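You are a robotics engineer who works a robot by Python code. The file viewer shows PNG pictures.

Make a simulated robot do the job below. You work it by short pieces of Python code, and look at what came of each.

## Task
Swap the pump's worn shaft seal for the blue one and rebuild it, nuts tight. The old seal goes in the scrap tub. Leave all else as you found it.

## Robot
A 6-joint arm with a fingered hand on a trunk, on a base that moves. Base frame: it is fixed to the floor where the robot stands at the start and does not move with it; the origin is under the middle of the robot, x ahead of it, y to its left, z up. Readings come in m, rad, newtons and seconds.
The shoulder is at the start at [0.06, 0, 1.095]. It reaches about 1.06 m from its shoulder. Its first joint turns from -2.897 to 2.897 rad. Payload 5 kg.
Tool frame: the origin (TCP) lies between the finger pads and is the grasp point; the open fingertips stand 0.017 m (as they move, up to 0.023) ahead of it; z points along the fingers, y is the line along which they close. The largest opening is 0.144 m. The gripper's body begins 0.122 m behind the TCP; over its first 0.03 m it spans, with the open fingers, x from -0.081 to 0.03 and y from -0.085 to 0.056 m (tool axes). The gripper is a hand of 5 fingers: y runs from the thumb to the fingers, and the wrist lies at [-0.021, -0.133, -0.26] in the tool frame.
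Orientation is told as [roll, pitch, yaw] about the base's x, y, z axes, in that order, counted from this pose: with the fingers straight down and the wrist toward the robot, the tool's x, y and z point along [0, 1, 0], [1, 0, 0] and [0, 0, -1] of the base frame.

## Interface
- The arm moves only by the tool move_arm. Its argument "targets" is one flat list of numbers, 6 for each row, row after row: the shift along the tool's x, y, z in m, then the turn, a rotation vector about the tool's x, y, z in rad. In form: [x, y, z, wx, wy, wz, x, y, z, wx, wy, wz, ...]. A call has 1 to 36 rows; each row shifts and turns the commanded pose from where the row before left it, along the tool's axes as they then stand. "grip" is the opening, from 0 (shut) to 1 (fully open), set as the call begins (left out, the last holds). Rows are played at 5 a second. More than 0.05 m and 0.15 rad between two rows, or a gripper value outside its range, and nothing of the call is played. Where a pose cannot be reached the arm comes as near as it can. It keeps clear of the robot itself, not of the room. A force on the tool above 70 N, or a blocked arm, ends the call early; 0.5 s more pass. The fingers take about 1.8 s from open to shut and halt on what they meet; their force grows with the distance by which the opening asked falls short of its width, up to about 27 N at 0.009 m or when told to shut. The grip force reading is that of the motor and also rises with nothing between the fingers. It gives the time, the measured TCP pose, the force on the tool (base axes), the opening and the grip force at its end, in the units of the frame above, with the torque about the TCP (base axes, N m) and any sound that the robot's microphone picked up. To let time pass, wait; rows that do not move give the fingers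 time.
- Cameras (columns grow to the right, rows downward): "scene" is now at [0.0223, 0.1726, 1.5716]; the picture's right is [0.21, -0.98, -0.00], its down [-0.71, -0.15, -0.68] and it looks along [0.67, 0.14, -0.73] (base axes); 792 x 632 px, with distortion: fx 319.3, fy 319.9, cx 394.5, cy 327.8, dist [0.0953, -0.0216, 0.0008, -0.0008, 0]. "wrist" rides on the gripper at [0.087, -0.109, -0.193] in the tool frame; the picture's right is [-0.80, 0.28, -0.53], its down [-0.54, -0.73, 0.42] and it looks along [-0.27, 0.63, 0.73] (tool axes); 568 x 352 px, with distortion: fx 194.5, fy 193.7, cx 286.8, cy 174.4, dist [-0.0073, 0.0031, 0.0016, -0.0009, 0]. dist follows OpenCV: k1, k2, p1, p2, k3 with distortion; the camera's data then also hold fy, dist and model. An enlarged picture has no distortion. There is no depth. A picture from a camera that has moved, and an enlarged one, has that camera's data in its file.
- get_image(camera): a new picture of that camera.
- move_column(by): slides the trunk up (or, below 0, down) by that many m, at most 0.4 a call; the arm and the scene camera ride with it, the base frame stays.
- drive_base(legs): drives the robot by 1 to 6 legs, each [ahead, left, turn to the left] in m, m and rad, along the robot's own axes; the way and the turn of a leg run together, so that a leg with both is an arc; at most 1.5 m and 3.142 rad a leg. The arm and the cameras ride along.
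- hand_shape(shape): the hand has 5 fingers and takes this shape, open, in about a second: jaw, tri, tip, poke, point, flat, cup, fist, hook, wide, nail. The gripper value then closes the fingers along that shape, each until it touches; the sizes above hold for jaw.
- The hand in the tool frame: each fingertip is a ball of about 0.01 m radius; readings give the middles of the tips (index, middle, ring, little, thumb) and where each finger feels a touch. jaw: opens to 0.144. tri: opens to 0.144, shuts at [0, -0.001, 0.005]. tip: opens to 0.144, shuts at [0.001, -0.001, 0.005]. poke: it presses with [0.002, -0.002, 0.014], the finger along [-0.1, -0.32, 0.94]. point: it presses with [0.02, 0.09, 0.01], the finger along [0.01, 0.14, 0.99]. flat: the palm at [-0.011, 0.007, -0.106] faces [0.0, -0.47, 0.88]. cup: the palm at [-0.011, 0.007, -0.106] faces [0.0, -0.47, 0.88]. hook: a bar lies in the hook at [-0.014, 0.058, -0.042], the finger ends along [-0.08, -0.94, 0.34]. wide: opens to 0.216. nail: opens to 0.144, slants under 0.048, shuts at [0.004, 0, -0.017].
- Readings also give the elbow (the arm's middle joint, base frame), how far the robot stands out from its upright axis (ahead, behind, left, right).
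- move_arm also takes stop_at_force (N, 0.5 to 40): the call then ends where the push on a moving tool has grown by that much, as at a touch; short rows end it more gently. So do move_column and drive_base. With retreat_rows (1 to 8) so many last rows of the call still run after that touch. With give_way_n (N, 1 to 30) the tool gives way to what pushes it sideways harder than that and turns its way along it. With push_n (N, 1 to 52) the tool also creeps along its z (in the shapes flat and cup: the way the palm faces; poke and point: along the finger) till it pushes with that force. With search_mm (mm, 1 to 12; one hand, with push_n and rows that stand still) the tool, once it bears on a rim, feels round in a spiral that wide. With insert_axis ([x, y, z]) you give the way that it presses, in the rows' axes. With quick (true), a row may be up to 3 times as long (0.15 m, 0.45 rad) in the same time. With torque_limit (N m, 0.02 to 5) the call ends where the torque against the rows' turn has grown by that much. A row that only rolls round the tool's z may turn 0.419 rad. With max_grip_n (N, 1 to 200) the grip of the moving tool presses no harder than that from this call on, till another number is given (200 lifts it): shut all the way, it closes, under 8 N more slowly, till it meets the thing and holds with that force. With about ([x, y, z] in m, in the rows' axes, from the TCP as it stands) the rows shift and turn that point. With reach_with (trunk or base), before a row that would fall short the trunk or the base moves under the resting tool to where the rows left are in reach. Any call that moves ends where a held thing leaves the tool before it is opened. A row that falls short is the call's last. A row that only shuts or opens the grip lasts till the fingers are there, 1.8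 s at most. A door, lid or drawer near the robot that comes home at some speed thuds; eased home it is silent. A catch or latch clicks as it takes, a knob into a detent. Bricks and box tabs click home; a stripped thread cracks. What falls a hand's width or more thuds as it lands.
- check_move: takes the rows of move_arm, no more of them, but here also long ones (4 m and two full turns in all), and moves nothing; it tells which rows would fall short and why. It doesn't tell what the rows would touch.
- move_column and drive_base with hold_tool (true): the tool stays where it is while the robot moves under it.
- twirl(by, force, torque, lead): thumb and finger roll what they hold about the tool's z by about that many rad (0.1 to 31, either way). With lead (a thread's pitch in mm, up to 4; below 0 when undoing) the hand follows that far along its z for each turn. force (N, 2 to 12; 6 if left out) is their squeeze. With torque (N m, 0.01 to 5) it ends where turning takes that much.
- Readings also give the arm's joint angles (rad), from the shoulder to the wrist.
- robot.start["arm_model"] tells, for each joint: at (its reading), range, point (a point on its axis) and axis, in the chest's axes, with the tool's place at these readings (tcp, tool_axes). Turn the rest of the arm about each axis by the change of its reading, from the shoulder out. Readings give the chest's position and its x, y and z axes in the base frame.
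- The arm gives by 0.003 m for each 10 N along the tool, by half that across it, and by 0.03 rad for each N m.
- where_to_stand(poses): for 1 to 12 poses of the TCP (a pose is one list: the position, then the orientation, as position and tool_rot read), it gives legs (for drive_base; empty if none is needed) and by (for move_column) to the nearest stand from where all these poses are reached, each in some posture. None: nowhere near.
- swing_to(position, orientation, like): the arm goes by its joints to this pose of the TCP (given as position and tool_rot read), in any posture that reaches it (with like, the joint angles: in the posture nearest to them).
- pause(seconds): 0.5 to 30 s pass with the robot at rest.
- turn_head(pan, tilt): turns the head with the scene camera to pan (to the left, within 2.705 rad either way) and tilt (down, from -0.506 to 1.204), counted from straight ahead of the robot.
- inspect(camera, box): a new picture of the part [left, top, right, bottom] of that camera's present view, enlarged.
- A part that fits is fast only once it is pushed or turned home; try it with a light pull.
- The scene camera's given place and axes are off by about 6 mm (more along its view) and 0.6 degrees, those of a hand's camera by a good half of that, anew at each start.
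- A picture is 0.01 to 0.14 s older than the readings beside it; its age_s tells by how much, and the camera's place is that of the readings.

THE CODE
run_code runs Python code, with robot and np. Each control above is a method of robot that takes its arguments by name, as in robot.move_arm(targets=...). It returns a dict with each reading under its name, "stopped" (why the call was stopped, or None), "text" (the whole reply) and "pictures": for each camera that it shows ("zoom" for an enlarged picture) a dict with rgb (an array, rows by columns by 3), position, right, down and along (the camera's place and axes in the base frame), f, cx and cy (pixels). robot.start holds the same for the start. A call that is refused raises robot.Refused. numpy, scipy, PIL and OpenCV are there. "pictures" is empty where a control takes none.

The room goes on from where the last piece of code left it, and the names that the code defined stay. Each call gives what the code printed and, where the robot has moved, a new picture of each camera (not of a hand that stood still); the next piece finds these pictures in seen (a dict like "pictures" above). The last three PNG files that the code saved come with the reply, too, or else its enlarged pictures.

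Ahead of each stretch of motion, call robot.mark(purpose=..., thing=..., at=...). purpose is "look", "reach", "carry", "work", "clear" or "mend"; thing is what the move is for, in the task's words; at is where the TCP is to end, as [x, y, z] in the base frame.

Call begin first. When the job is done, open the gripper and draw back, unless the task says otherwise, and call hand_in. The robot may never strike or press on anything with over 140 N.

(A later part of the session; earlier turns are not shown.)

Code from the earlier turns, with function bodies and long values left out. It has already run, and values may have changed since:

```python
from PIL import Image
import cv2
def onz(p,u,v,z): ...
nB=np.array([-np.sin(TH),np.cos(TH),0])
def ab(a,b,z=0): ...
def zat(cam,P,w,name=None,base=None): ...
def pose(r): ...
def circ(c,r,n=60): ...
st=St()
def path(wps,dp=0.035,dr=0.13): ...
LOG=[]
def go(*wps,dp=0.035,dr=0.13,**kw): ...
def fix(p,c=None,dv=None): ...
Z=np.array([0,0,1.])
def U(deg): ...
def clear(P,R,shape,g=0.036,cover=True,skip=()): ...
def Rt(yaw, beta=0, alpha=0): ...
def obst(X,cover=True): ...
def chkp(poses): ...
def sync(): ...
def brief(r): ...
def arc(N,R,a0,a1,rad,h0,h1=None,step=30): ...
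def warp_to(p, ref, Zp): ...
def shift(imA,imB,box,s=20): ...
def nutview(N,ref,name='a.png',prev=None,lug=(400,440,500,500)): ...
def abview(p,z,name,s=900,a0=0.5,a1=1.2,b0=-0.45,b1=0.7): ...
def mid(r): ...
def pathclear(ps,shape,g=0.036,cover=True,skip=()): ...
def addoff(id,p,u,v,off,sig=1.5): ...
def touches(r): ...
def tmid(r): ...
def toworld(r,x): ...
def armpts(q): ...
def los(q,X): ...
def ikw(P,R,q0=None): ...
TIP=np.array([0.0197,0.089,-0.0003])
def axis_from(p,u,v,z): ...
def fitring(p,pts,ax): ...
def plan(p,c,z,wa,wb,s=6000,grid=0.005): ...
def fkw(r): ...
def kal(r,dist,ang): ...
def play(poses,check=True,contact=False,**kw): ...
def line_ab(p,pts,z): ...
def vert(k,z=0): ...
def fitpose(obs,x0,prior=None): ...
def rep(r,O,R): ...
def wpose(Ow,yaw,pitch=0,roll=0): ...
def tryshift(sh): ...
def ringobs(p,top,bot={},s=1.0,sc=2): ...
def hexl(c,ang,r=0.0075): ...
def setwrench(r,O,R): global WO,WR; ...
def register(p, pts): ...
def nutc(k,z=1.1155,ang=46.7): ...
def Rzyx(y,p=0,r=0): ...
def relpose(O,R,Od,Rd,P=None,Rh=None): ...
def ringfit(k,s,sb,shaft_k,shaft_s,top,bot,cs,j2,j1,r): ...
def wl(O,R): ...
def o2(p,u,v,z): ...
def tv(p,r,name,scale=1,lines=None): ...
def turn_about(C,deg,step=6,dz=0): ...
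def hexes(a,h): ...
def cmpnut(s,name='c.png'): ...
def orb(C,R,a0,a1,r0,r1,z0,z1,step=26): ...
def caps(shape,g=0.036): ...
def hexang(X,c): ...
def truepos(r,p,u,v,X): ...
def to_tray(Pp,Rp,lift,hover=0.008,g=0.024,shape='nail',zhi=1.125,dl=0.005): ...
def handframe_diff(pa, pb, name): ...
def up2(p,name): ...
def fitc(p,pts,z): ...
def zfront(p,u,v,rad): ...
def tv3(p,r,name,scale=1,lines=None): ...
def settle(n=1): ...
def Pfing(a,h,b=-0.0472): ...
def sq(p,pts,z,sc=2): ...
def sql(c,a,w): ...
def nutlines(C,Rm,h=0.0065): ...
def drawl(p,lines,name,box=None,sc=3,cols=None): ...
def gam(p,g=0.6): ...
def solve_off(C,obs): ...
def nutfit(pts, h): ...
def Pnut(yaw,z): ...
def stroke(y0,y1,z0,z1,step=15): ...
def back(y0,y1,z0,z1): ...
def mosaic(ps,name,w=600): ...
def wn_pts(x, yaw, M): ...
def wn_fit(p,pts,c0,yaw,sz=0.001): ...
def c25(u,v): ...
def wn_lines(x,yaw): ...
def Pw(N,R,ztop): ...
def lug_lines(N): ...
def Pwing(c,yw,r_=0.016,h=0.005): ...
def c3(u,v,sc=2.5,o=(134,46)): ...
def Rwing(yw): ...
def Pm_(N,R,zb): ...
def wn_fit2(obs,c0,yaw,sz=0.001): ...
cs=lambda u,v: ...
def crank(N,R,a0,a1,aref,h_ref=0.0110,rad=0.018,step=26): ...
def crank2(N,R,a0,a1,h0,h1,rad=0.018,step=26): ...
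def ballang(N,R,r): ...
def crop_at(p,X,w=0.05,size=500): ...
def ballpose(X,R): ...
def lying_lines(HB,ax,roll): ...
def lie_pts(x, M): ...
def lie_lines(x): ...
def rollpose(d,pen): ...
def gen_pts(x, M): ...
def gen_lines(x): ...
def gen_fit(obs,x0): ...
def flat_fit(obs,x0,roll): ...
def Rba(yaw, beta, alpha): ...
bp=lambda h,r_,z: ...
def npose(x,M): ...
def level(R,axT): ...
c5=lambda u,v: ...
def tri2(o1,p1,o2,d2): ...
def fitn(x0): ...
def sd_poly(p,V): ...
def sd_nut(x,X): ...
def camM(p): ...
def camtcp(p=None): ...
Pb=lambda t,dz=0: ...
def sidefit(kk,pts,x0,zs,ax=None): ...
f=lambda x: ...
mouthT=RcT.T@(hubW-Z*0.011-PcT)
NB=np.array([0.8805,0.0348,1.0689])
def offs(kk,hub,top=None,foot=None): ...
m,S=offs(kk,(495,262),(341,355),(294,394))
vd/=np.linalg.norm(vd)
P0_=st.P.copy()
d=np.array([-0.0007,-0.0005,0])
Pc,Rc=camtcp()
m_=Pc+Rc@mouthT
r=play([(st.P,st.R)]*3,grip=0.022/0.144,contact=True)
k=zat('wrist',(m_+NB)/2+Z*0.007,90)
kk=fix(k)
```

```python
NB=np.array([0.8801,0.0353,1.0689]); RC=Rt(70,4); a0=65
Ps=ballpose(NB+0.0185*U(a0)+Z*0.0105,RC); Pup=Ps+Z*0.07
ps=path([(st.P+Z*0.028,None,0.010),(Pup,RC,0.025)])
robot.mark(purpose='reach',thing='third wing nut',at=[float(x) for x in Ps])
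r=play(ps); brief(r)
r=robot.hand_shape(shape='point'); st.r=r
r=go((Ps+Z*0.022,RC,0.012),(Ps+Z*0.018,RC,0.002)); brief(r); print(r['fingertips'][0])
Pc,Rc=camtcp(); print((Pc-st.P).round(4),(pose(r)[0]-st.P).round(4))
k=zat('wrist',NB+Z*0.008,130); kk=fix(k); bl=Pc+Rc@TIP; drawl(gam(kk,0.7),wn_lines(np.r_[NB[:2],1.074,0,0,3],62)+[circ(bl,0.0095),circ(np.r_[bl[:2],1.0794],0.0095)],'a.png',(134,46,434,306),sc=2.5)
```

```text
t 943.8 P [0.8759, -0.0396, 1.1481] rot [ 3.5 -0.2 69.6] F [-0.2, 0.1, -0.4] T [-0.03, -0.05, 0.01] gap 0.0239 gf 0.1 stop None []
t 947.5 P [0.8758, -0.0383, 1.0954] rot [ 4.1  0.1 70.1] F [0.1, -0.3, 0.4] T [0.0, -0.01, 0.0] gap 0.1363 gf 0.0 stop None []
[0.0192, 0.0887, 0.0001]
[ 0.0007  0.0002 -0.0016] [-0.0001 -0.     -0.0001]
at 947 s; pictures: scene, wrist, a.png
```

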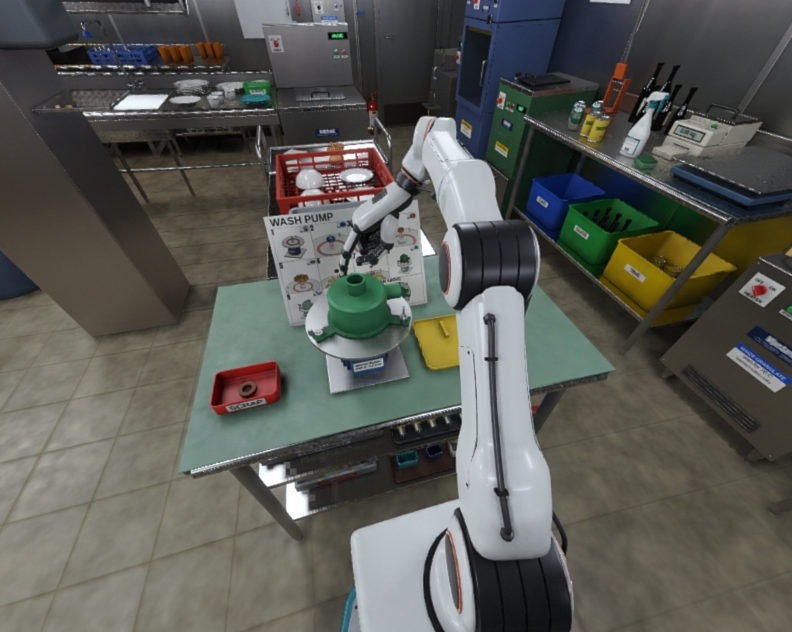

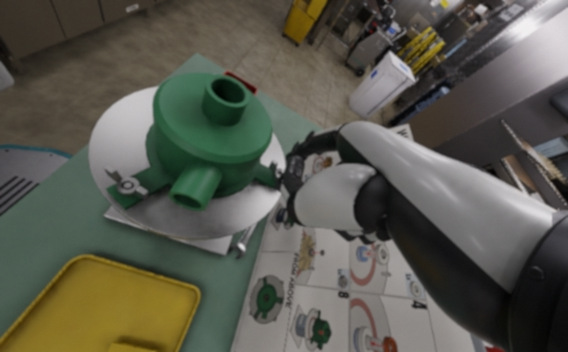

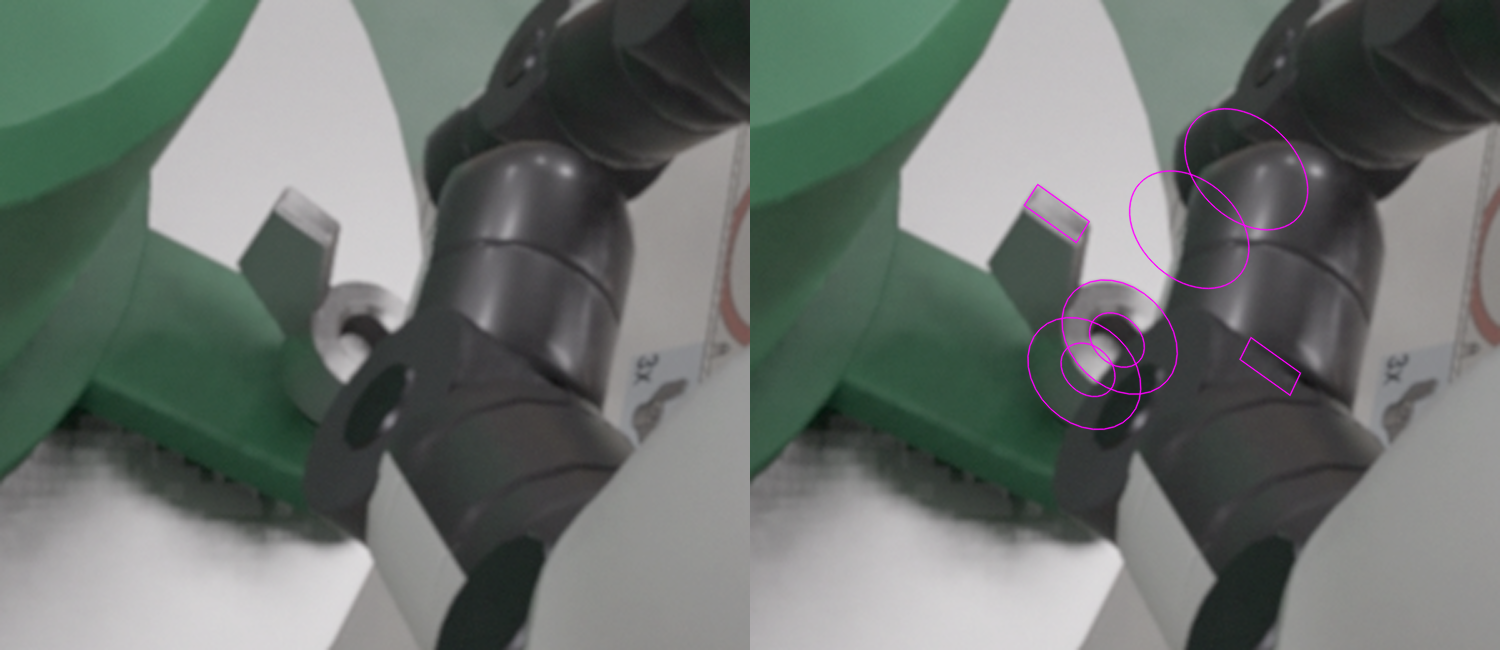

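```python
robot.mark(purpose='work',thing='third wing nut',at=[float(x) for x in ballpose(NB+0.018*U(-1474)+Z*0.0056,RC)])
ez=-0.0008
hf=lambda a: 0.0105-0.0049*np.clip((20-a)/1494,0,1)-ez
ps=path([(Ps+Z*(0.003-ez),RC,0.006),(Ps-Z*ez,RC,0.003)])+crank2(NB,RC,a0,-340,hf(a0),hf(-340),step=24)
r=play(ps,contact=True,stop_at_force=12); brief(r); ballang(NB,RC,r)
k=zat('wrist',NB+Z*0.008,130); kk=fix(k); Pc,Rc=camtcp(); print((Pc-st.P).round(4),(pose(r)[0]-st.P).round(4)); drawl(gam(kk,0.7),wn_lines(np.r_[NB[:2],1.0728,0,0,3],62),'a.png',(134,46,434,306),sc=2.5)
```

```text
t 954.1 P [0.8854, -0.0483, 1.0785] rot [ 4.2  0.  70.4] F [-0.1, 2.3, 1.4] T [0.05, 0.01, 0.08] gap 0.0 gf 0.1 stop None ['touch: [[0.0181, 0.0812, -0.0061], -, -, -, -]']
ball [17.7  8.6 12.3] ang 26.0 cmd 20.0 F tang 2.1 rad 0.9
[ 0.0005 -0.0002 -0.0009] [0.0004 0.0006 0.0012]
at 954 s; pictures: scene, wrist, a.png
```

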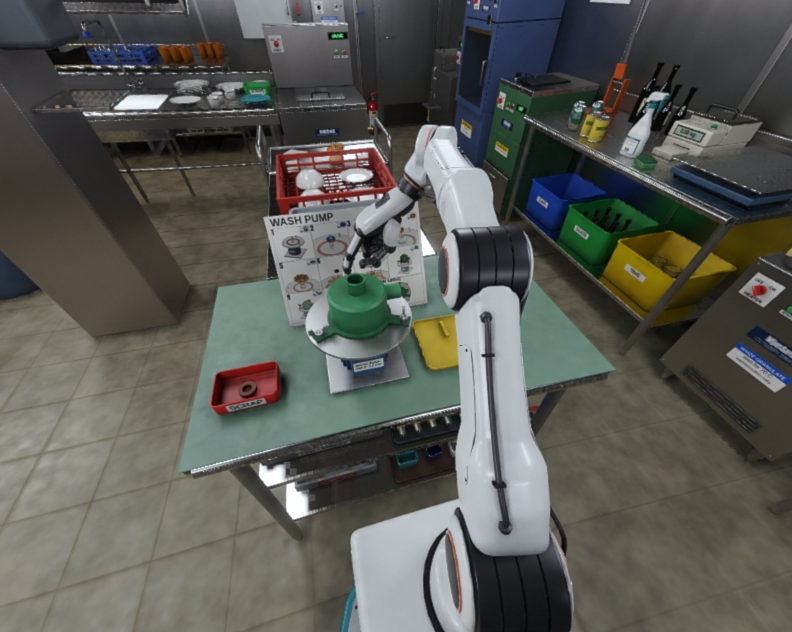

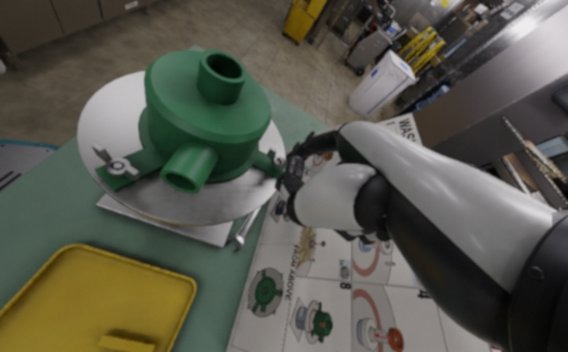

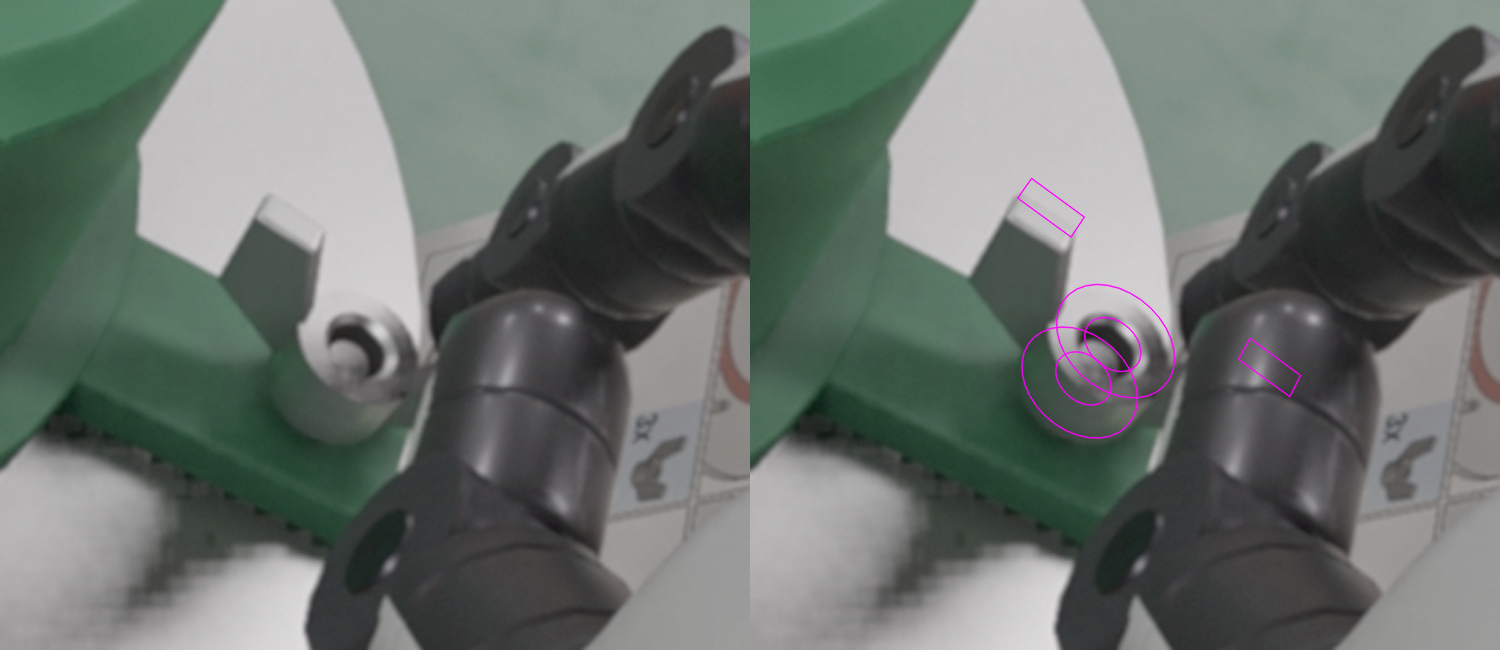

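```python
ez=0.0004
r=play(crank2(NB,RC,-340,-1240,hf(-340),hf(-1240),step=25),contact=True); brief(r); ballang(NB,RC,r)
if np.linalg.norm(r['ft_force'])<7:
    r=play(crank2(NB,RC,-1240,-1540,hf(-1240),hf(-1540),step=17),contact=True,stop_at_force=11); brief(r); ac=ballang(NB,RC,r)
k=zat('wrist',NB+Z*0.004,130); kk=fix(k); drawl(gam(kk,0.7),wn_lines(np.r_[NB[:2],1.0686,0,0,3],62)[:4],'a.png',(134,46,434,306),sc=2.5)
```

```text
t 962.2 P [0.8504, -0.062, 1.0735] rot [ 4.   0.2 70. ] F [-0.5, -2.0, -1.2] T [-0.06, 0.0, -0.07] gap 0.1362 gf 0.1 stop None ['touch: [[0.0263, 0.0954, -0.0026], -, -, -, -]']
ball [-19.3  -9.    6.1] ang -155.0 cmd -160.0 F tang 1.6 rad 1.3
t 966.9 P [0.8776, -0.0719, 1.0736] rot [ 4.2  0.2 68.5] F [9.1, 4.6, 0.0] T [0.0, 0.04, -0.69] gap 0.0 gf 0.1 stop stopped in row 18: the force on the tool changed by as much as was asked; the commanded pose now lies on the row's line, as far along as the tool got ['touch: [[0.0259, 0.0853, -0.0038], -, -, -, -]', "stopped in row 18: the force on the tool changed by as much as was asked; the commanded pose now lies on the row's line, as far along as the tool got"]
ball [ 12.6 -16.6   5.7] ang -53.0 cmd -61.0 F tang 10.0 rad 1.8
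at 967 s; pictures: scene, wrist, a.png
```

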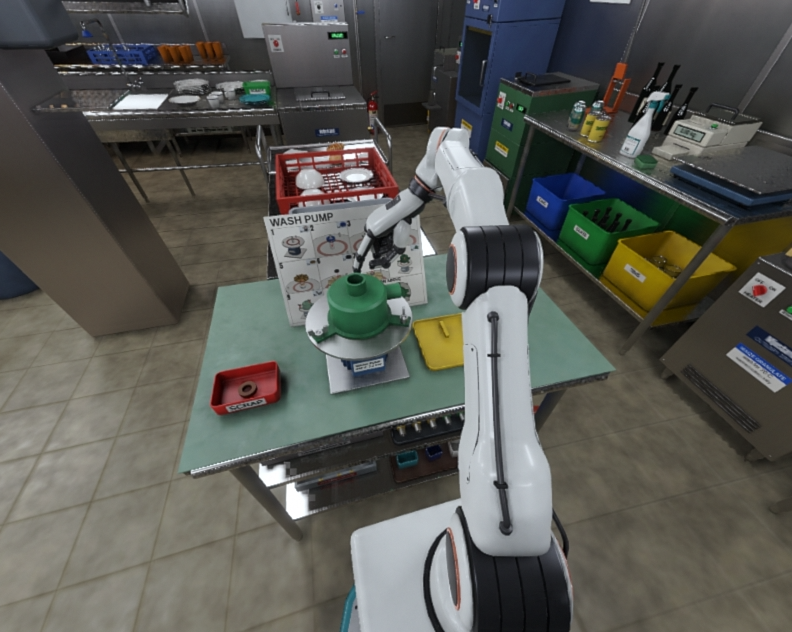

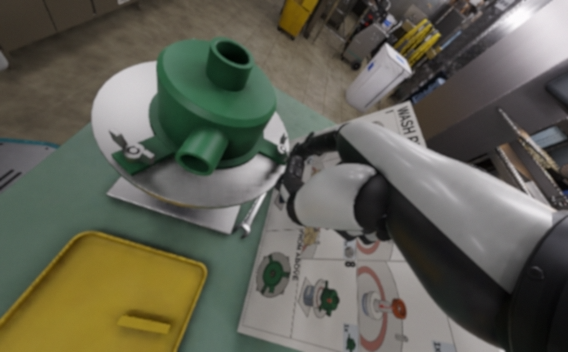

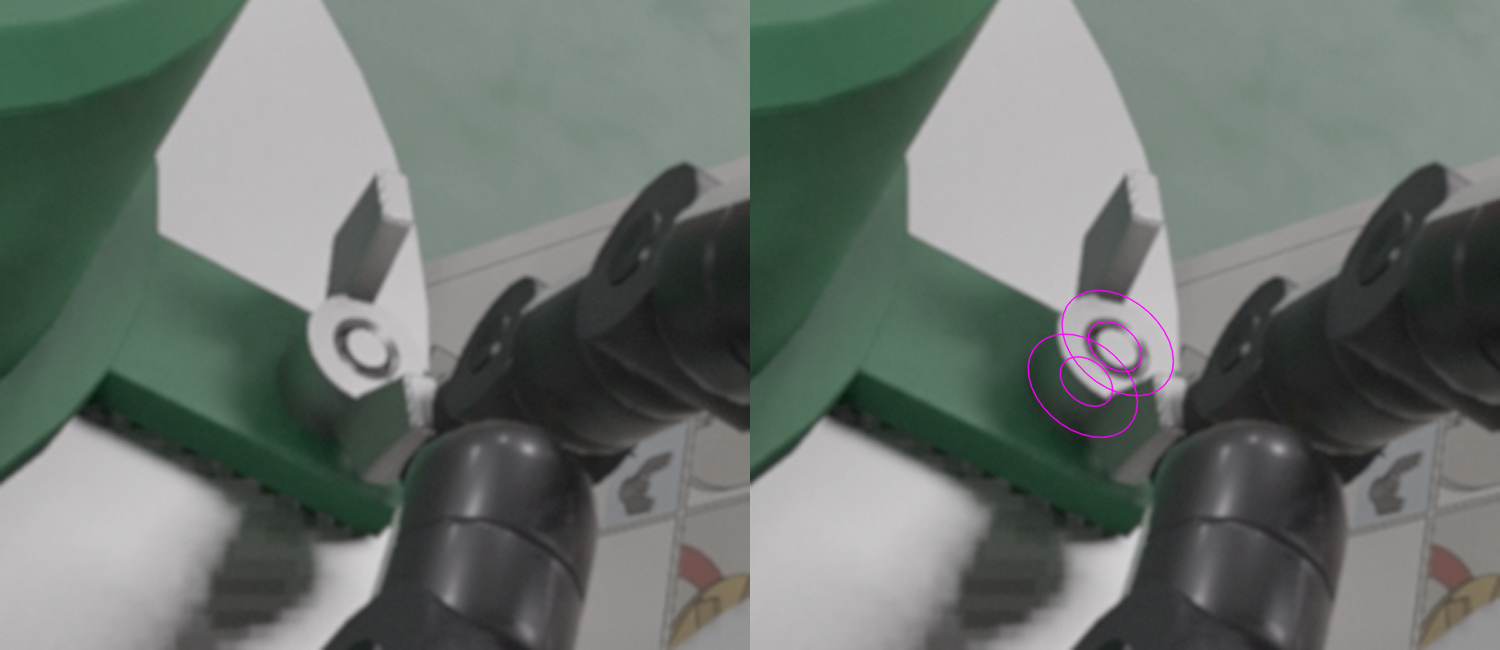

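```python
h_=(st.P+RC@TIP-NB)[2]; rad_=np.linalg.norm((st.P+RC@TIP-NB)[:2]); print(h_,rad_)
r=play(arc(NB,RC,ac,ac-40,rad_,h_,h_,step=6),contact=True,stop_at_force=10); brief(r); ac2=ballang(NB,RC,r)
k=zat('wrist',NB+Z*0.004,130); kk=fix(k); drawl(gam(kk,0.7),wn_lines(np.r_[NB[:2],1.0686,0,0,3],62)[:4],'a.png',(134,46,434,306),sc=2.5)
```

```text
0.0053001974564925725 0.017827137008099486
t 969.0 P [0.8723, -0.0757, 1.0744] rot [ 3.9  0.2 66.1] F [9.5, 1.1, 0.6] T [0.07, -0.06, -0.83] gap 0.1363 gf 0.0 stop stopped in row 7: the force on the tool changed by as much as was asked; the commanded pose now lies on the row's line, as far along as the tool got ['touch: [[0.0288, 0.0873, 0.0076], -, -, -, -]', "stopped in row 7: the force on the tool changed by as much as was asked; the commanded pose now lies on the row's line, as far along as the tool got"]
ball [  5.4 -27.1   4.8] ang -79.0 cmd -78.0 F tang 9.5 rad 0.8
at 969 s; pictures: scene, wrist, a.png
```

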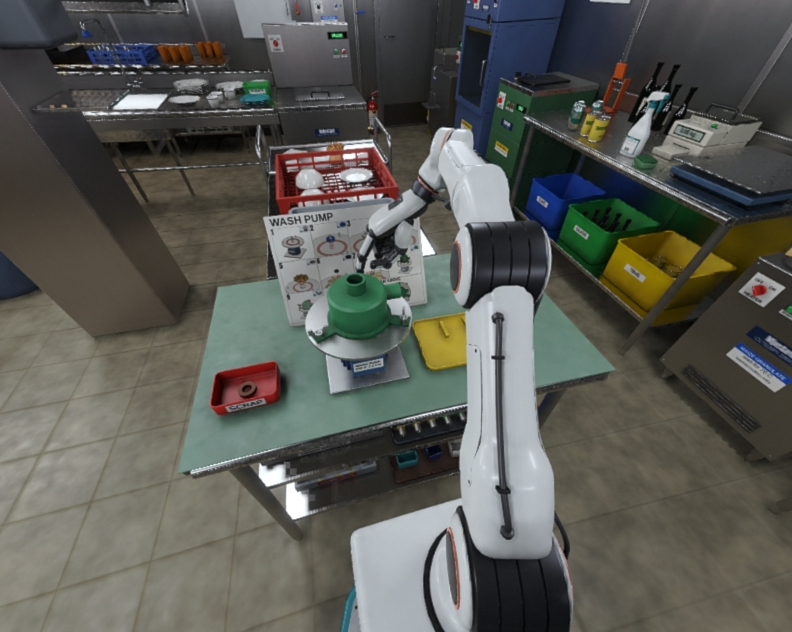

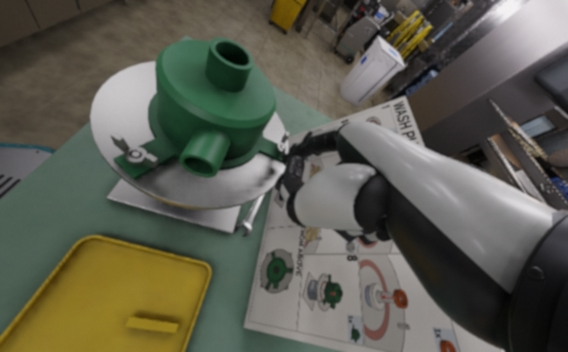

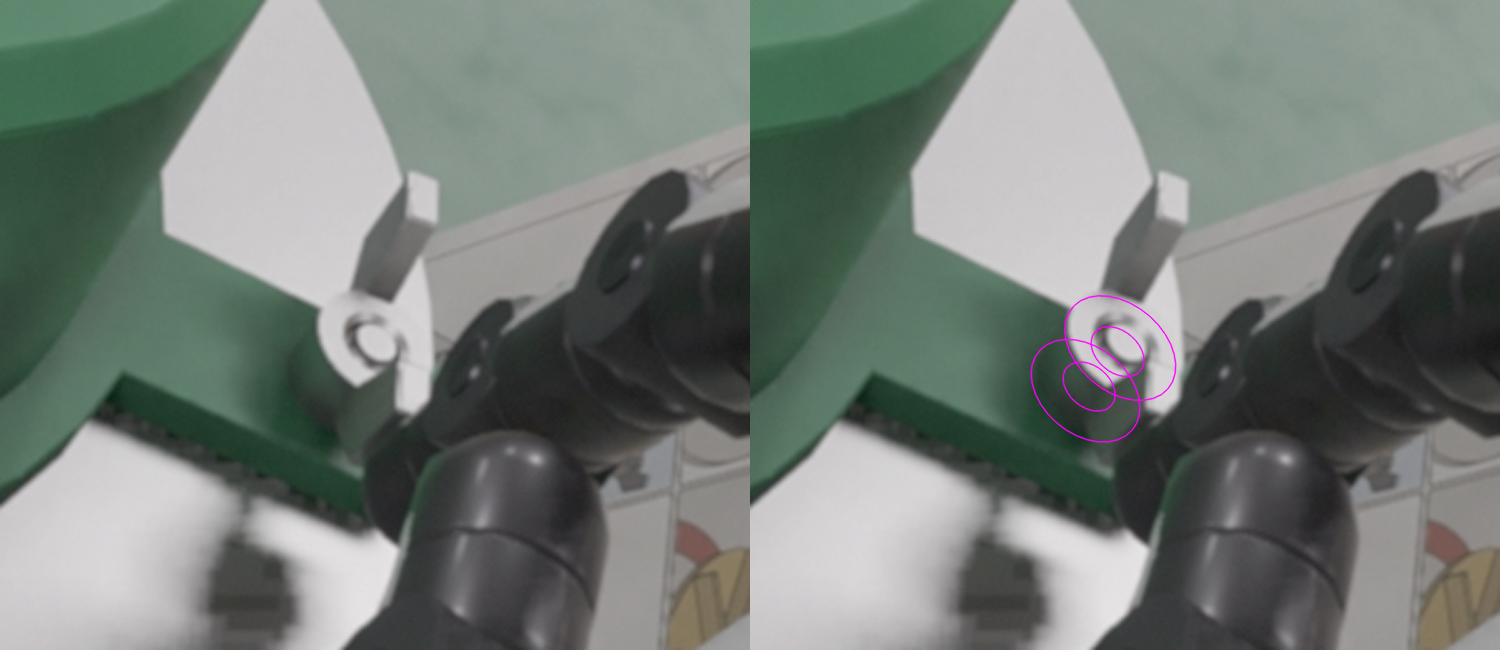

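```python
Wt=onz(kk,*c3(424,197),1.0816); Hc=onz(kk,*c3(374,342),1.0686); aw=np.degrees(np.arctan2(*(Wt-Hc)[1::-1])); print(Wt,Hc,aw,np.linalg.norm((Wt-Hc)[:2]))
print(r['fingertips'][0], st.P, pose(r)[0])
for L in LOG:
    if 750<L['time']<790 and L['shape']=='point': print(L['time'],L['ft_force'],L['ft_torque'],np.degrees(L['tool_rot']).round(1),L['fingertips'][0],(L['stopped'] or '')[:20])
```

```text
[0.8833 0.0535 1.0816] [0.8807 0.0364 1.0686] 81.61996655727606 0.017269646122733594
[0.0219, 0.082, 0.0019] [ 0.8718 -0.0725  1.0725] [ 0.8723 -0.0757  1.0744]
750.8 [-2.8, -0.4, 1.1] [-0.06, -0.05, -0.24] [ -0.2  -0.2 -80.9] [0.0194, 0.0889, 0.0002] 
755.3 [0.9, 1.6, -0.8] [0.05, 0.04, 0.13] [ -0.1  -0.1 -80.2] [0.0226, 0.091, 0.0001] 
759.2 [-7.9, -2.6, 0.9] [-0.1, -0.06, -0.75] [ -0.3  -0.4 -82.2] [0.0192, 0.0877, 0.0003] stopped in row 15: t
761.2 [-9.8, -1.8, 1.8] [-0.18, -0.09, -1.0] [ -0.3  -0.2 -85.4] [0.0227, 0.0877, -0.0006] stopped in row 6: th
762.8 [-0.6, 0.1, 0.3] [0.01, 0.02, -0.01] [ -0.5   0.  -83.3] [0.0196, 0.0877, 0.0006] 
767.9 [0.2, 0.0, -1.1] [0.0, -0.02, -0.02] [ 0.2 -0.2 -5.1] [0.0196, 0.0877, 0.0006] 
775.5 [-0.5, -2.7, -1.2] [0.0, 0.04, -0.31] [-0.1 -0.2 -5.6] [0.0179, 0.0847, 0.0008] 
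780.2 [-2.5, 1.6, -0.8] [-0.03, 0.06, 0.15] [ 0.   0.1 -4.8] [0.022, 0.0899, -0.0016] 
784.6 [-1.0, -6.8, -0.7] [-0.04, 0.08, -0.75] [-0.4 -0.2 -7.5] [0.0189, 0.0871, -0.0002] stopped in row 18: t
786.7 [-7.9, -10.0, 0.0] [-0.07, -0.02, -0.96] [ -0.9  -0.4 -10.8] [0.0218, 0.0861, 0.0003] stopped in row 7: th
788.0 [-1.0, 0.3, -0.2] [0.01, -0.01, 0.05] [-0.7 -0.5 -9. ] [0.0197, 0.089, 0.0002]
at 969 s; pictures: none, as the robot has not moved
```

```python
r=go((st.P+U(-10)*0.007,None,0.003),contact=True); brief(r)
Pc,Rc=camtcp(); Pm,Rm=pose(r); st.P,st.R=(Pm+Pc)/2,Rm; bl=st.P+st.R@np.array(r['fingertips'][0]); print(((bl-NB)*1000).round(1),r['fingertips'][0])
wd=-98.4; B1=np.r_[Hc[:2]*0.5+NB[:2]*0.5,NB[2]+0.0062]+0.0135*U(wd)+0.0145*U(wd+90)
print(((B1-NB)*1000).round(1))
R_=st.R.copy()
r=go((ballpose(B1,R_),R_,0.003),contact=True,stop_at_force=5); brief(r); print(((toworld(r,r['fingertips'][0])-NB)*1000).round(1))
k=zat('wrist',NB+Z*0.004,130); kk=fix(k); drawl(gam(kk,0.7),wn_lines(np.r_[NB[:2],1.0686,0,0,0],81.6-90),'a.png',(134,46,434,306),sc=2.5)
```

```text
t 970.2 P [0.8762, -0.075, 1.0734] rot [ 4.   0.3 67.7] F [0.3, -0.7, -0.1] T [-0.01, -0.01, -0.01] gap 0.0 gf 0.0 stop None []
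[ 10.2 -20.6   5.2] [0.0214, 0.0883, -0.0001]
[ 12.7 -14.9   6.2]
t 971.2 P [0.8768, -0.069, 1.0739] rot [ 4.   0.3 67.7] F [-0.5, -0.7, 0.7] T [-0.01, 0.03, -0.01] gap 0.1363 gf 0.1 stop None []
[ 11.8 -15.1   6.1]
at 971 s; pictures: scene, wrist, a.png
```

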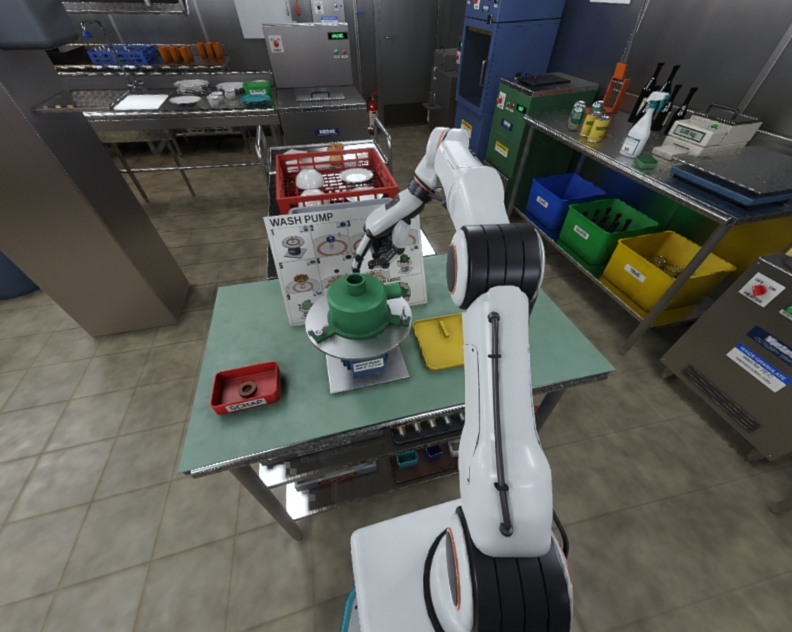

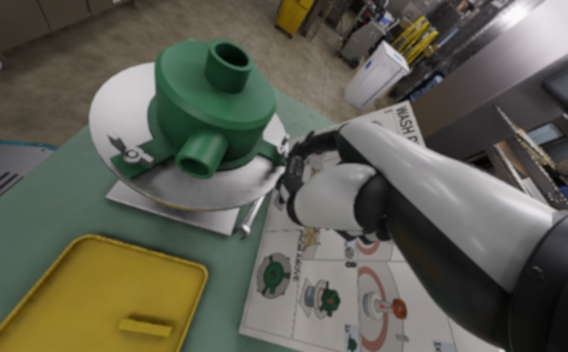

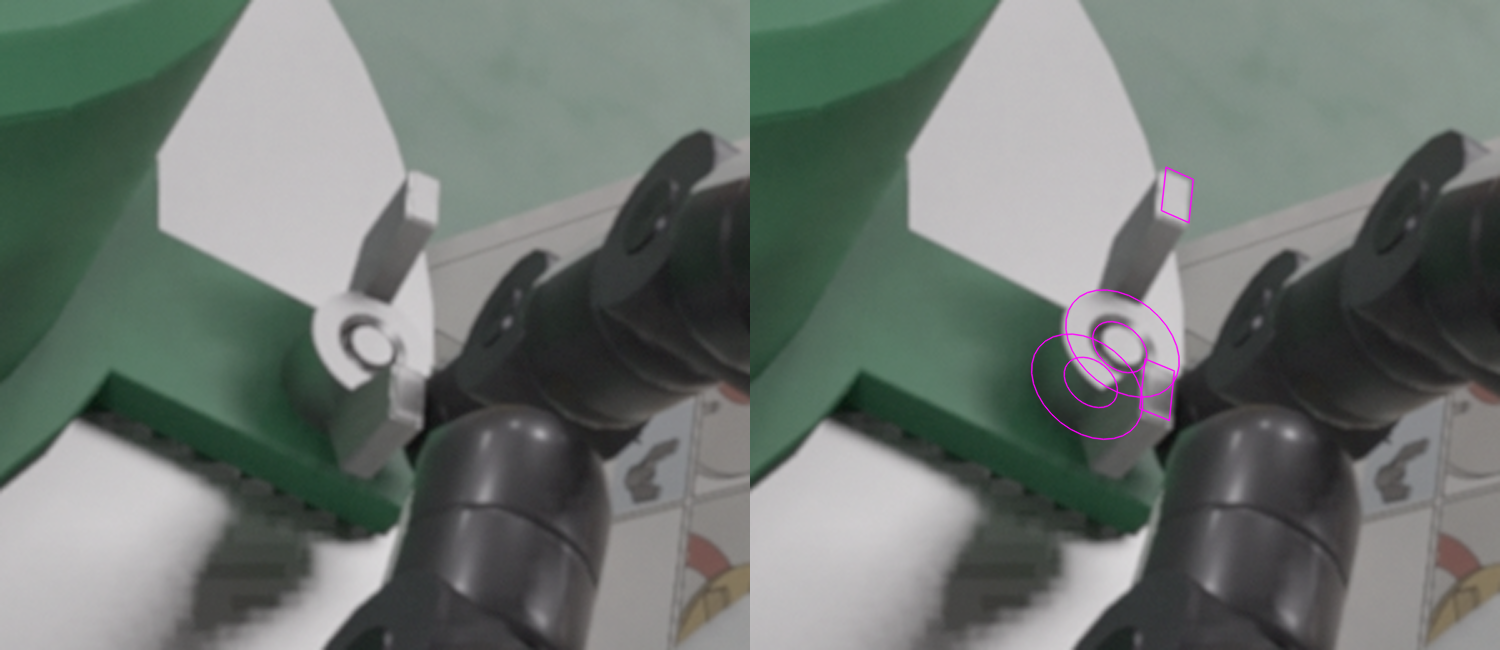

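```python
P0_=st.P.copy()
r=go((P0_+U(160)*0.021,None,0.0018),contact=True,stop_at_force=18); brief(r); print(((toworld(r,r['fingertips'][0])-NB)*1000).round(1),r['fingertips'][0],(st.P-P0_).round(4))
k=zat('wrist',NB+Z*0.004,130); kk=fix(k); drawl(gam(kk,0.7),wn_lines(np.r_[NB[:2],1.0686,0,0,0],81.6-90),'a.png',(134,46,434,306),sc=2.5)
```

```text
t 974.2 P [0.8678, -0.0674, 1.0756] rot [ 3.6  0.8 62.7] F [11.9, -3.1, -1.5] T [-0.17, -0.04, -1.22] gap 0.0 gf 0.0 stop stopped in row 12: the force on the tool changed by as much as was asked; the commanded pose now lies on the row's line, as far along as the tool got ['touch: [[0.0287, 0.0949, 0.005], -, -, -, -]', "stopped in row 12: the force on the tool changed by as much as was asked; the commanded pose now lies on the row's line, as far along as the tool got"]
[  9.2 -13.8   7.7] [0.0217, 0.0889, -0.0009] [-0.009   0.0033  0.    ]
at 974 s; pictures: scene, wrist, a.png
```

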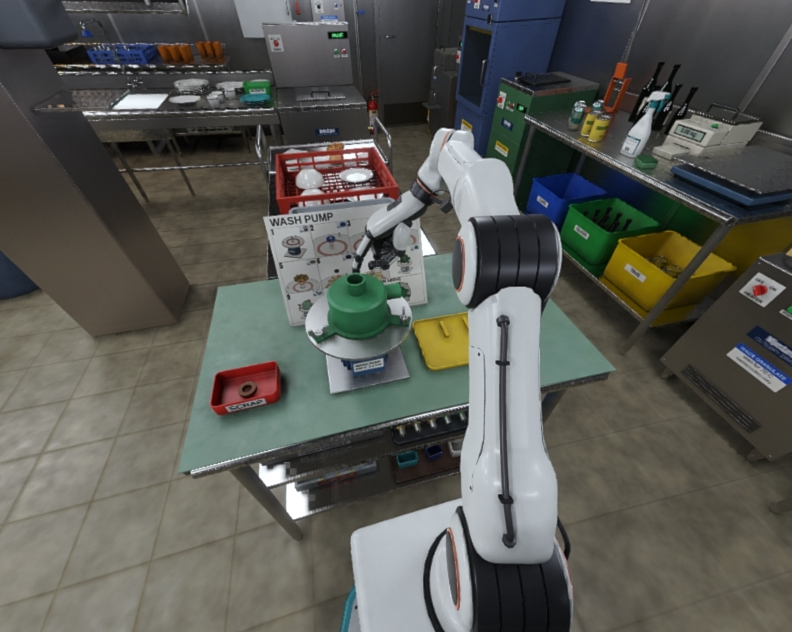

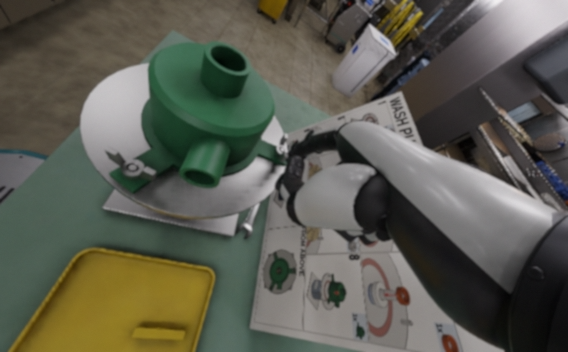

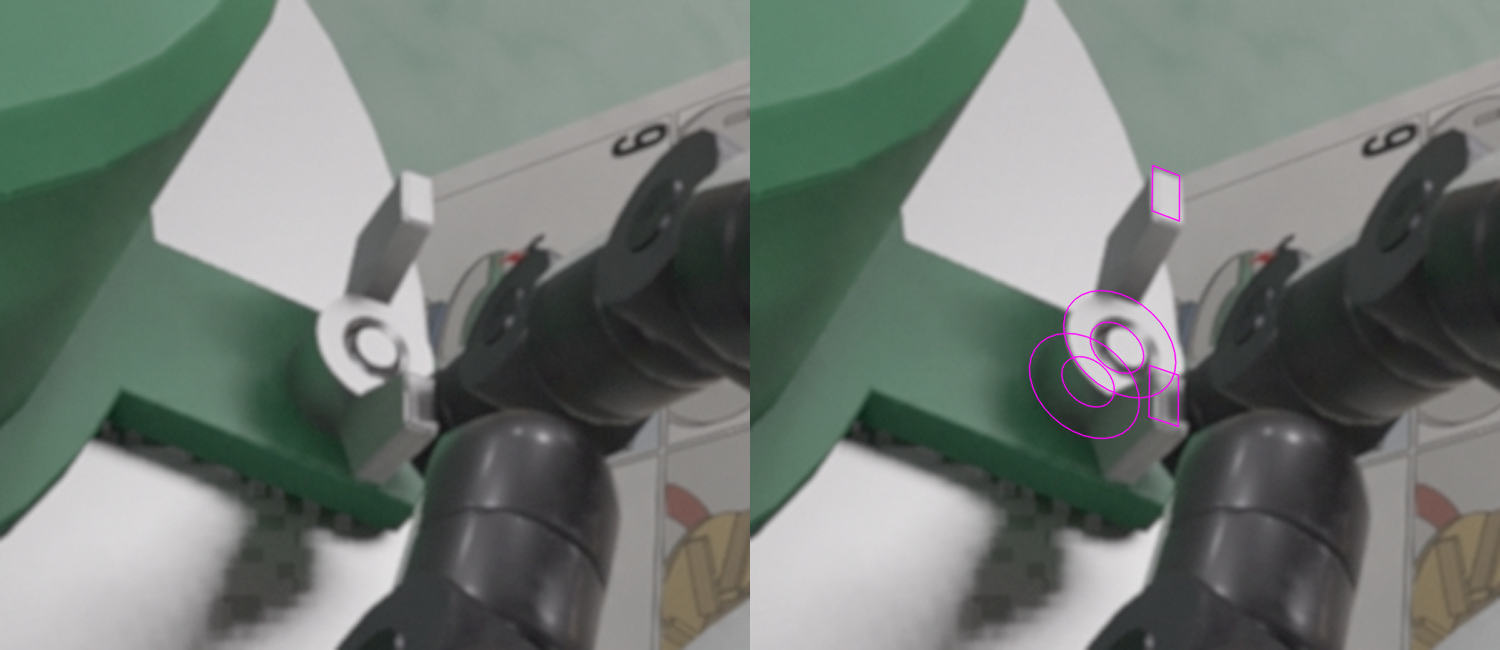

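```python
r=go((st.P+U(-25)*0.011,None,0.004),contact=True); brief(r)
Pc,Rc=camtcp(); Pm,Rm=pose(r); st.P,st.R=(Pm+Pc)/2,Rm; bl=st.P+st.R@np.array(r['fingertips'][0]); print(((bl-NB)*1000).round(1),r['fingertips'][0])
R_=st.R.copy(); B1=np.r_[NB[:2]+0.0003,NB[2]+0.0068]+0.0172*U(wd)+0.0135*U(wd+90)
r=go((ballpose(B1,R_),R_,0.003),(ballpose(B1,R_)+U(168)*0.019,R_,0.0018),contact=True,stop_at_force=16); brief(r)
def ntorque(r): 
    d=pose(r)[0]-NB; F=r['ft_force']; return r['ft_torque'][2]+d[0]*F[1]-d[1]*F[0]
print(((toworld(r,r['fingertips'][0])-NB)*1000).round(1),r['fingertips'][0],'nut torque',ntorque(r))
k=zat('wrist',NB+Z*0.004,130); kk=fix(k); drawl(gam(kk,0.7),wn_lines(np.r_[NB[:2],1.0686,0,0,0],81.6-90),'a.png',(134,46,434,306),sc=2.5)
```

```text
t 975.3 P [0.874, -0.072, 1.0757] rot [ 3.8  0.6 64.3] F [0.6, 0.1, -0.6] T [0.0, 0.0, -0.11] gap 0.0 gf 0.1 stop None ['touch: [[0.0343, 0.0848, -0.0013], -, -, -, -]']
[  9.  -16.3   7.4] [0.0258, 0.088, 0.0002]
t 978.3 P [0.8623, -0.0712, 1.0752] rot [ 3.5  1.  60.7] F [11.9, -0.3, -1.0] T [-0.16, 0.02, -1.04] gap 0.0 gf 0.0 stop stopped in row 13: the force on the tool changed by as much as was asked; the commanded pose now lies on the row's line, as far along as the tool got ['touch: [[0.0266, 0.0871, -0.0029], -, -, -, -]', "stopped in row 13: the force on the tool changed by as much as was asked; the commanded pose now lies on the row's line, as far along as the tool got"]
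[  8.6 -18.7   5.9] [0.02, 0.0895, 0.0001] nut torque 0.23268999999999984
at 978 s; pictures: scene, wrist, a.png
```

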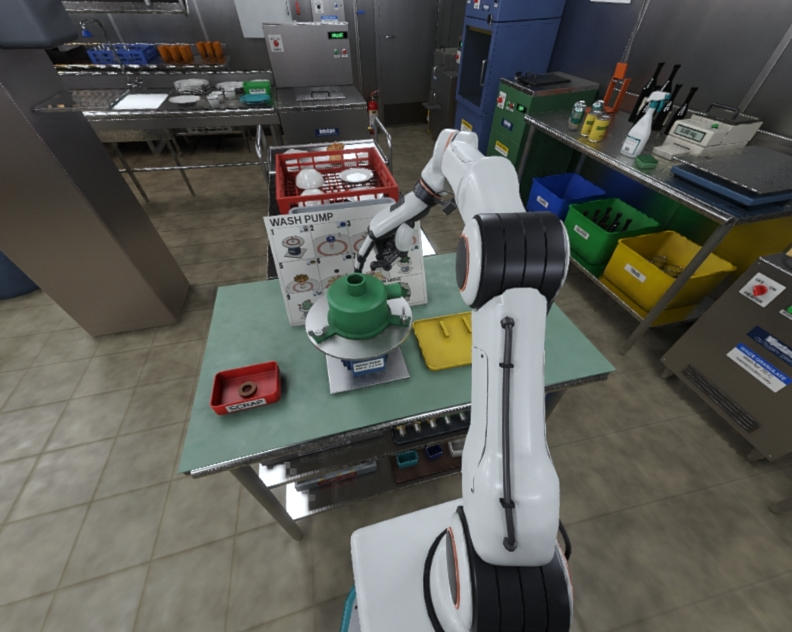

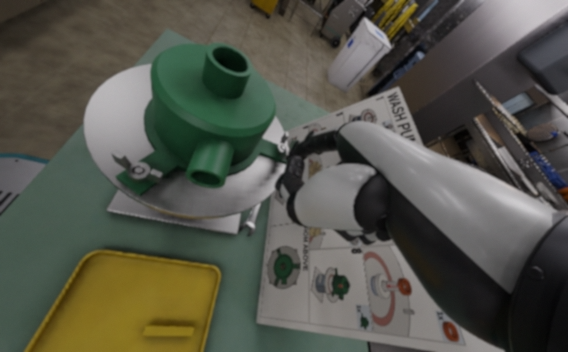

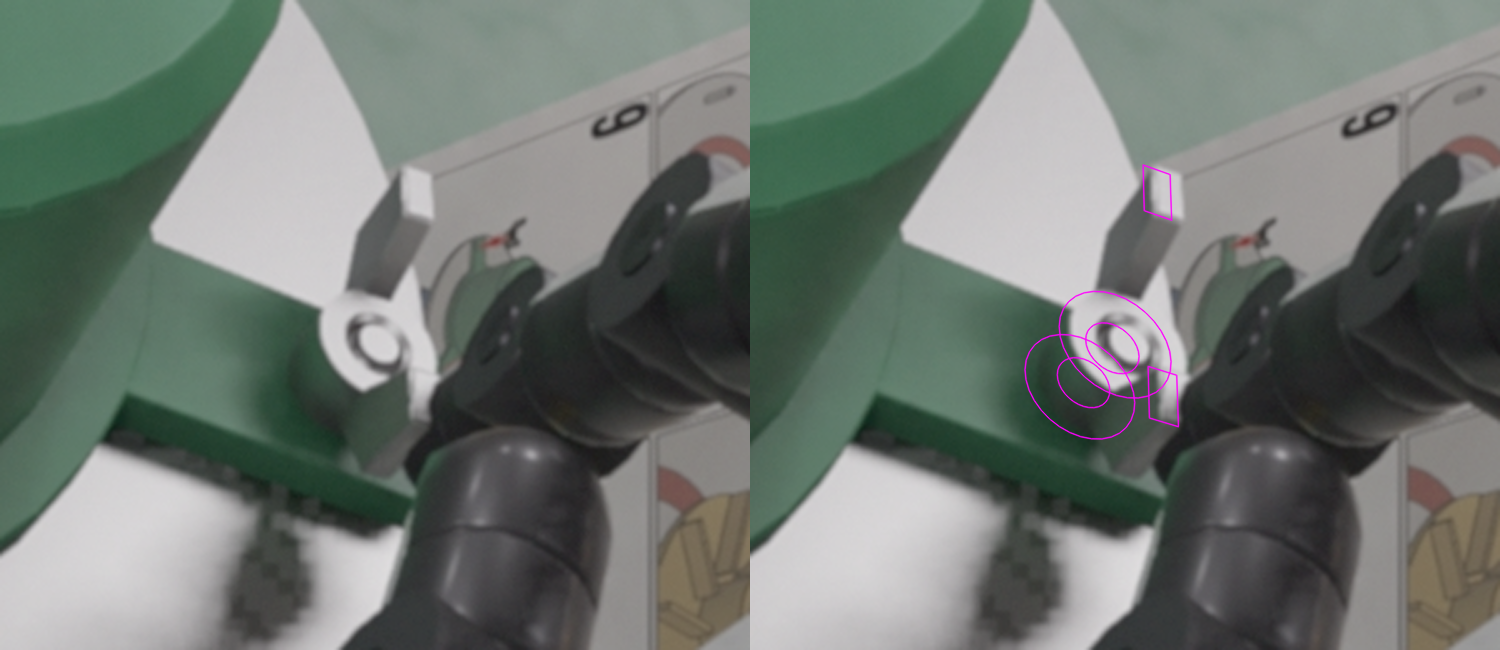

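```python
Hd=ab(0.863,0.155,0.906)
k=zat('wrist',Hd,110); kk=fix(k)
im=plan(kk,Hd,0.906,0.10,0.12,s=6500); im=np.ascontiguousarray(gam({'rgb':im},0.7)['rgb'])
for a_ in np.arange(0.82,0.911,0.01): cv2.putText(im,'%.2f'%a_,(0,int((0.913-a_)*6500)),0,0.4,(255,0,255),1)
for b_ in np.arange(0.10,0.211,0.01): cv2.putText(im,'|%.2f'%b_,(int((0.215-b_)*6500)-2,12),0,0.4,(255,0,255),1)
Image.fromarray(im).save('a.png'); Image.fromarray(gam(k,0.7)['rgb']).resize((1136,704),Image.BICUBIC).save('b.png')
Bw=ab(0.8645,0.161,0.906+0.0095)
res=[]
for y_ in (10,20,30,40,50,60):
    for be in (-10,-5,0,5,10):
        for al in (0,10,20):
            R_=Rt(y_,be,al); P=ballpose(Bw,R_); C=caps('point'); X=C[:,:3]@R_.T+P
            D={k_:round(float((v-C[:,3]).min()),4) for k_,v in obst(X,True).items()}
            tb=float((X[6:,2]-C[6:,3]).min()-0.9)
            res.append((min(D['plate'],D['sheet'],D['motor'],D['pipe']),y_,be,al,D['plate'],D['sheet'],round(float((X[18:,2]-C[18:,3]).min()-0.9),4)))
for q in sorted(res)[::-1][:14]: print(q)
```

```text
(0.0222, 30, 10, 0, 0.0257, 0.0222, 0.0317)
(0.0221, 50, -10, 20, 0.0404, 0.0221, 0.0039)
(0.0221, 50, -10, 10, 0.0244, 0.0221, 0.0171)
(0.0221, 40, 0, 20, 0.042, 0.0221, 0.0052)
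(0.0221, 40, 0, 10, 0.0278, 0.0221, 0.0184)
(0.0221, 40, -5, 20, 0.0367, 0.0221, 0.0046)
(0.0221, 30, 10, 20, 0.0463, 0.0221, 0.0046)
(0.0221, 30, 10, 10, 0.0343, 0.0221, 0.0189)
(0.0221, 30, 5, 20, 0.0396, 0.0221, 0.0051)
(0.0221, 30, 5, 10, 0.0266, 0.0221, 0.0188)
(0.0221, 20, 10, 20, 0.0381, 0.0221, 0.0046)
(0.0221, 20, 10, 10, 0.0238, 0.0221, 0.0189)
(0.022, 40, -10, 20, 0.0328, 0.022, 0.0039)
(0.022, 30, 0, 20, 0.0339, 0.022, 0.0052)
at 978 s; pictures: a.png, b.png
```

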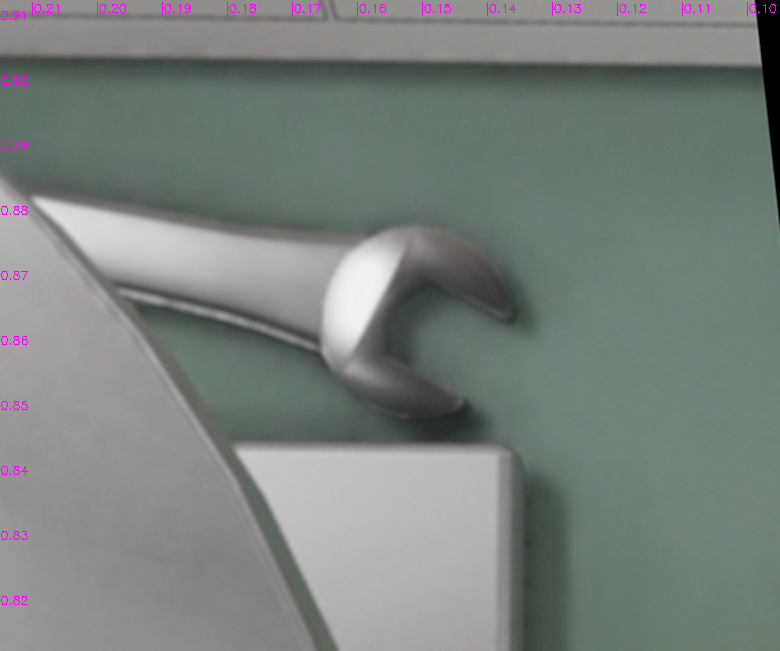

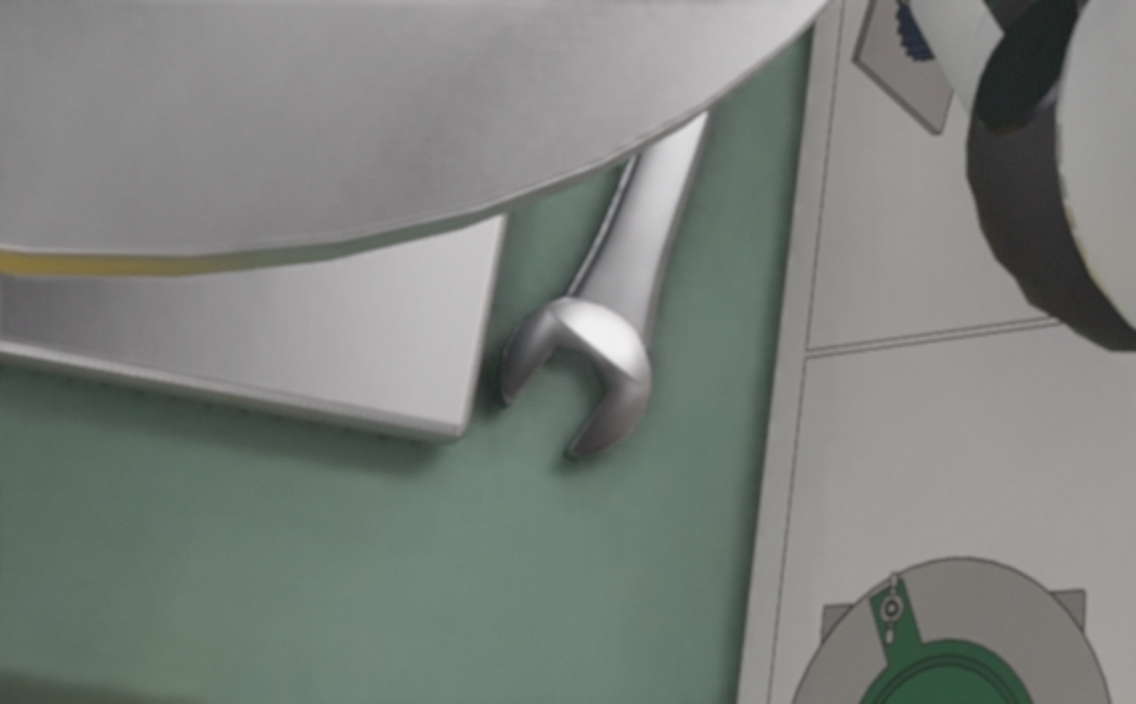

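```python
RW=Rt(35,6,5); Bn=ab(0.8672,0.169,0.9005+0.0056+0.0095)
robot.mark(purpose='clear',thing='third wing nut',at=[float(x) for x in st.P+U(-15)*0.012+Z*0.03])
r=go((st.P+U(-15)*0.010,None,0.004),(st.P+U(-20)*0.013+Z*0.025,None,0.010),contact=True); brief(r); sync()
wps=[(ballpose(ab(0.875,0.12,1.10),Rt(50,5,3)),Rt(50,5,3)),(ballpose(ab(0.872,0.085,1.04),RW),RW),(ballpose(ab(0.868,0.10,0.96),RW),RW),(ballpose(Bn+Z*0.018-nB*0.012,RW),RW,0.018),(ballpose(Bn+Z*0.012,RW),RW,0.006)]
ps=path(wps,dp=0.028,dr=0.1)
print(len(ps),chkp(ps),[clear(P,R,'point') for P,R in ps])
```

```text
t 980.0 P [0.8707, -0.0774, 1.1001] rot [ 3.7  0.6 62.7] F [-0.2, 0.5, 0.7] T [0.02, 0.0, 0.03] gap 0.1365 gf 0.0 stop None []
17 every row is in reach [(0.042, 'plate'), (0.0448, 'plate'), (0.0511, 'plate'), (0.0611, 'plate'), (0.0547, 'plate'), (0.0556, 'plate'), (0.0631, 'plate'), (0.0591, 'plate'), (0.055, 'sheet'), (0.0425, 'sheet'), (0.0392, 'sheet'), (0.0358, 'sheet'), (0.0304, 'table'), (0.0218, 'plate'), (0.0197, 'plate'), (0.018, 'plate'), (0.0165, 'plate')]
at 980 s; pictures: scene, wrist
```

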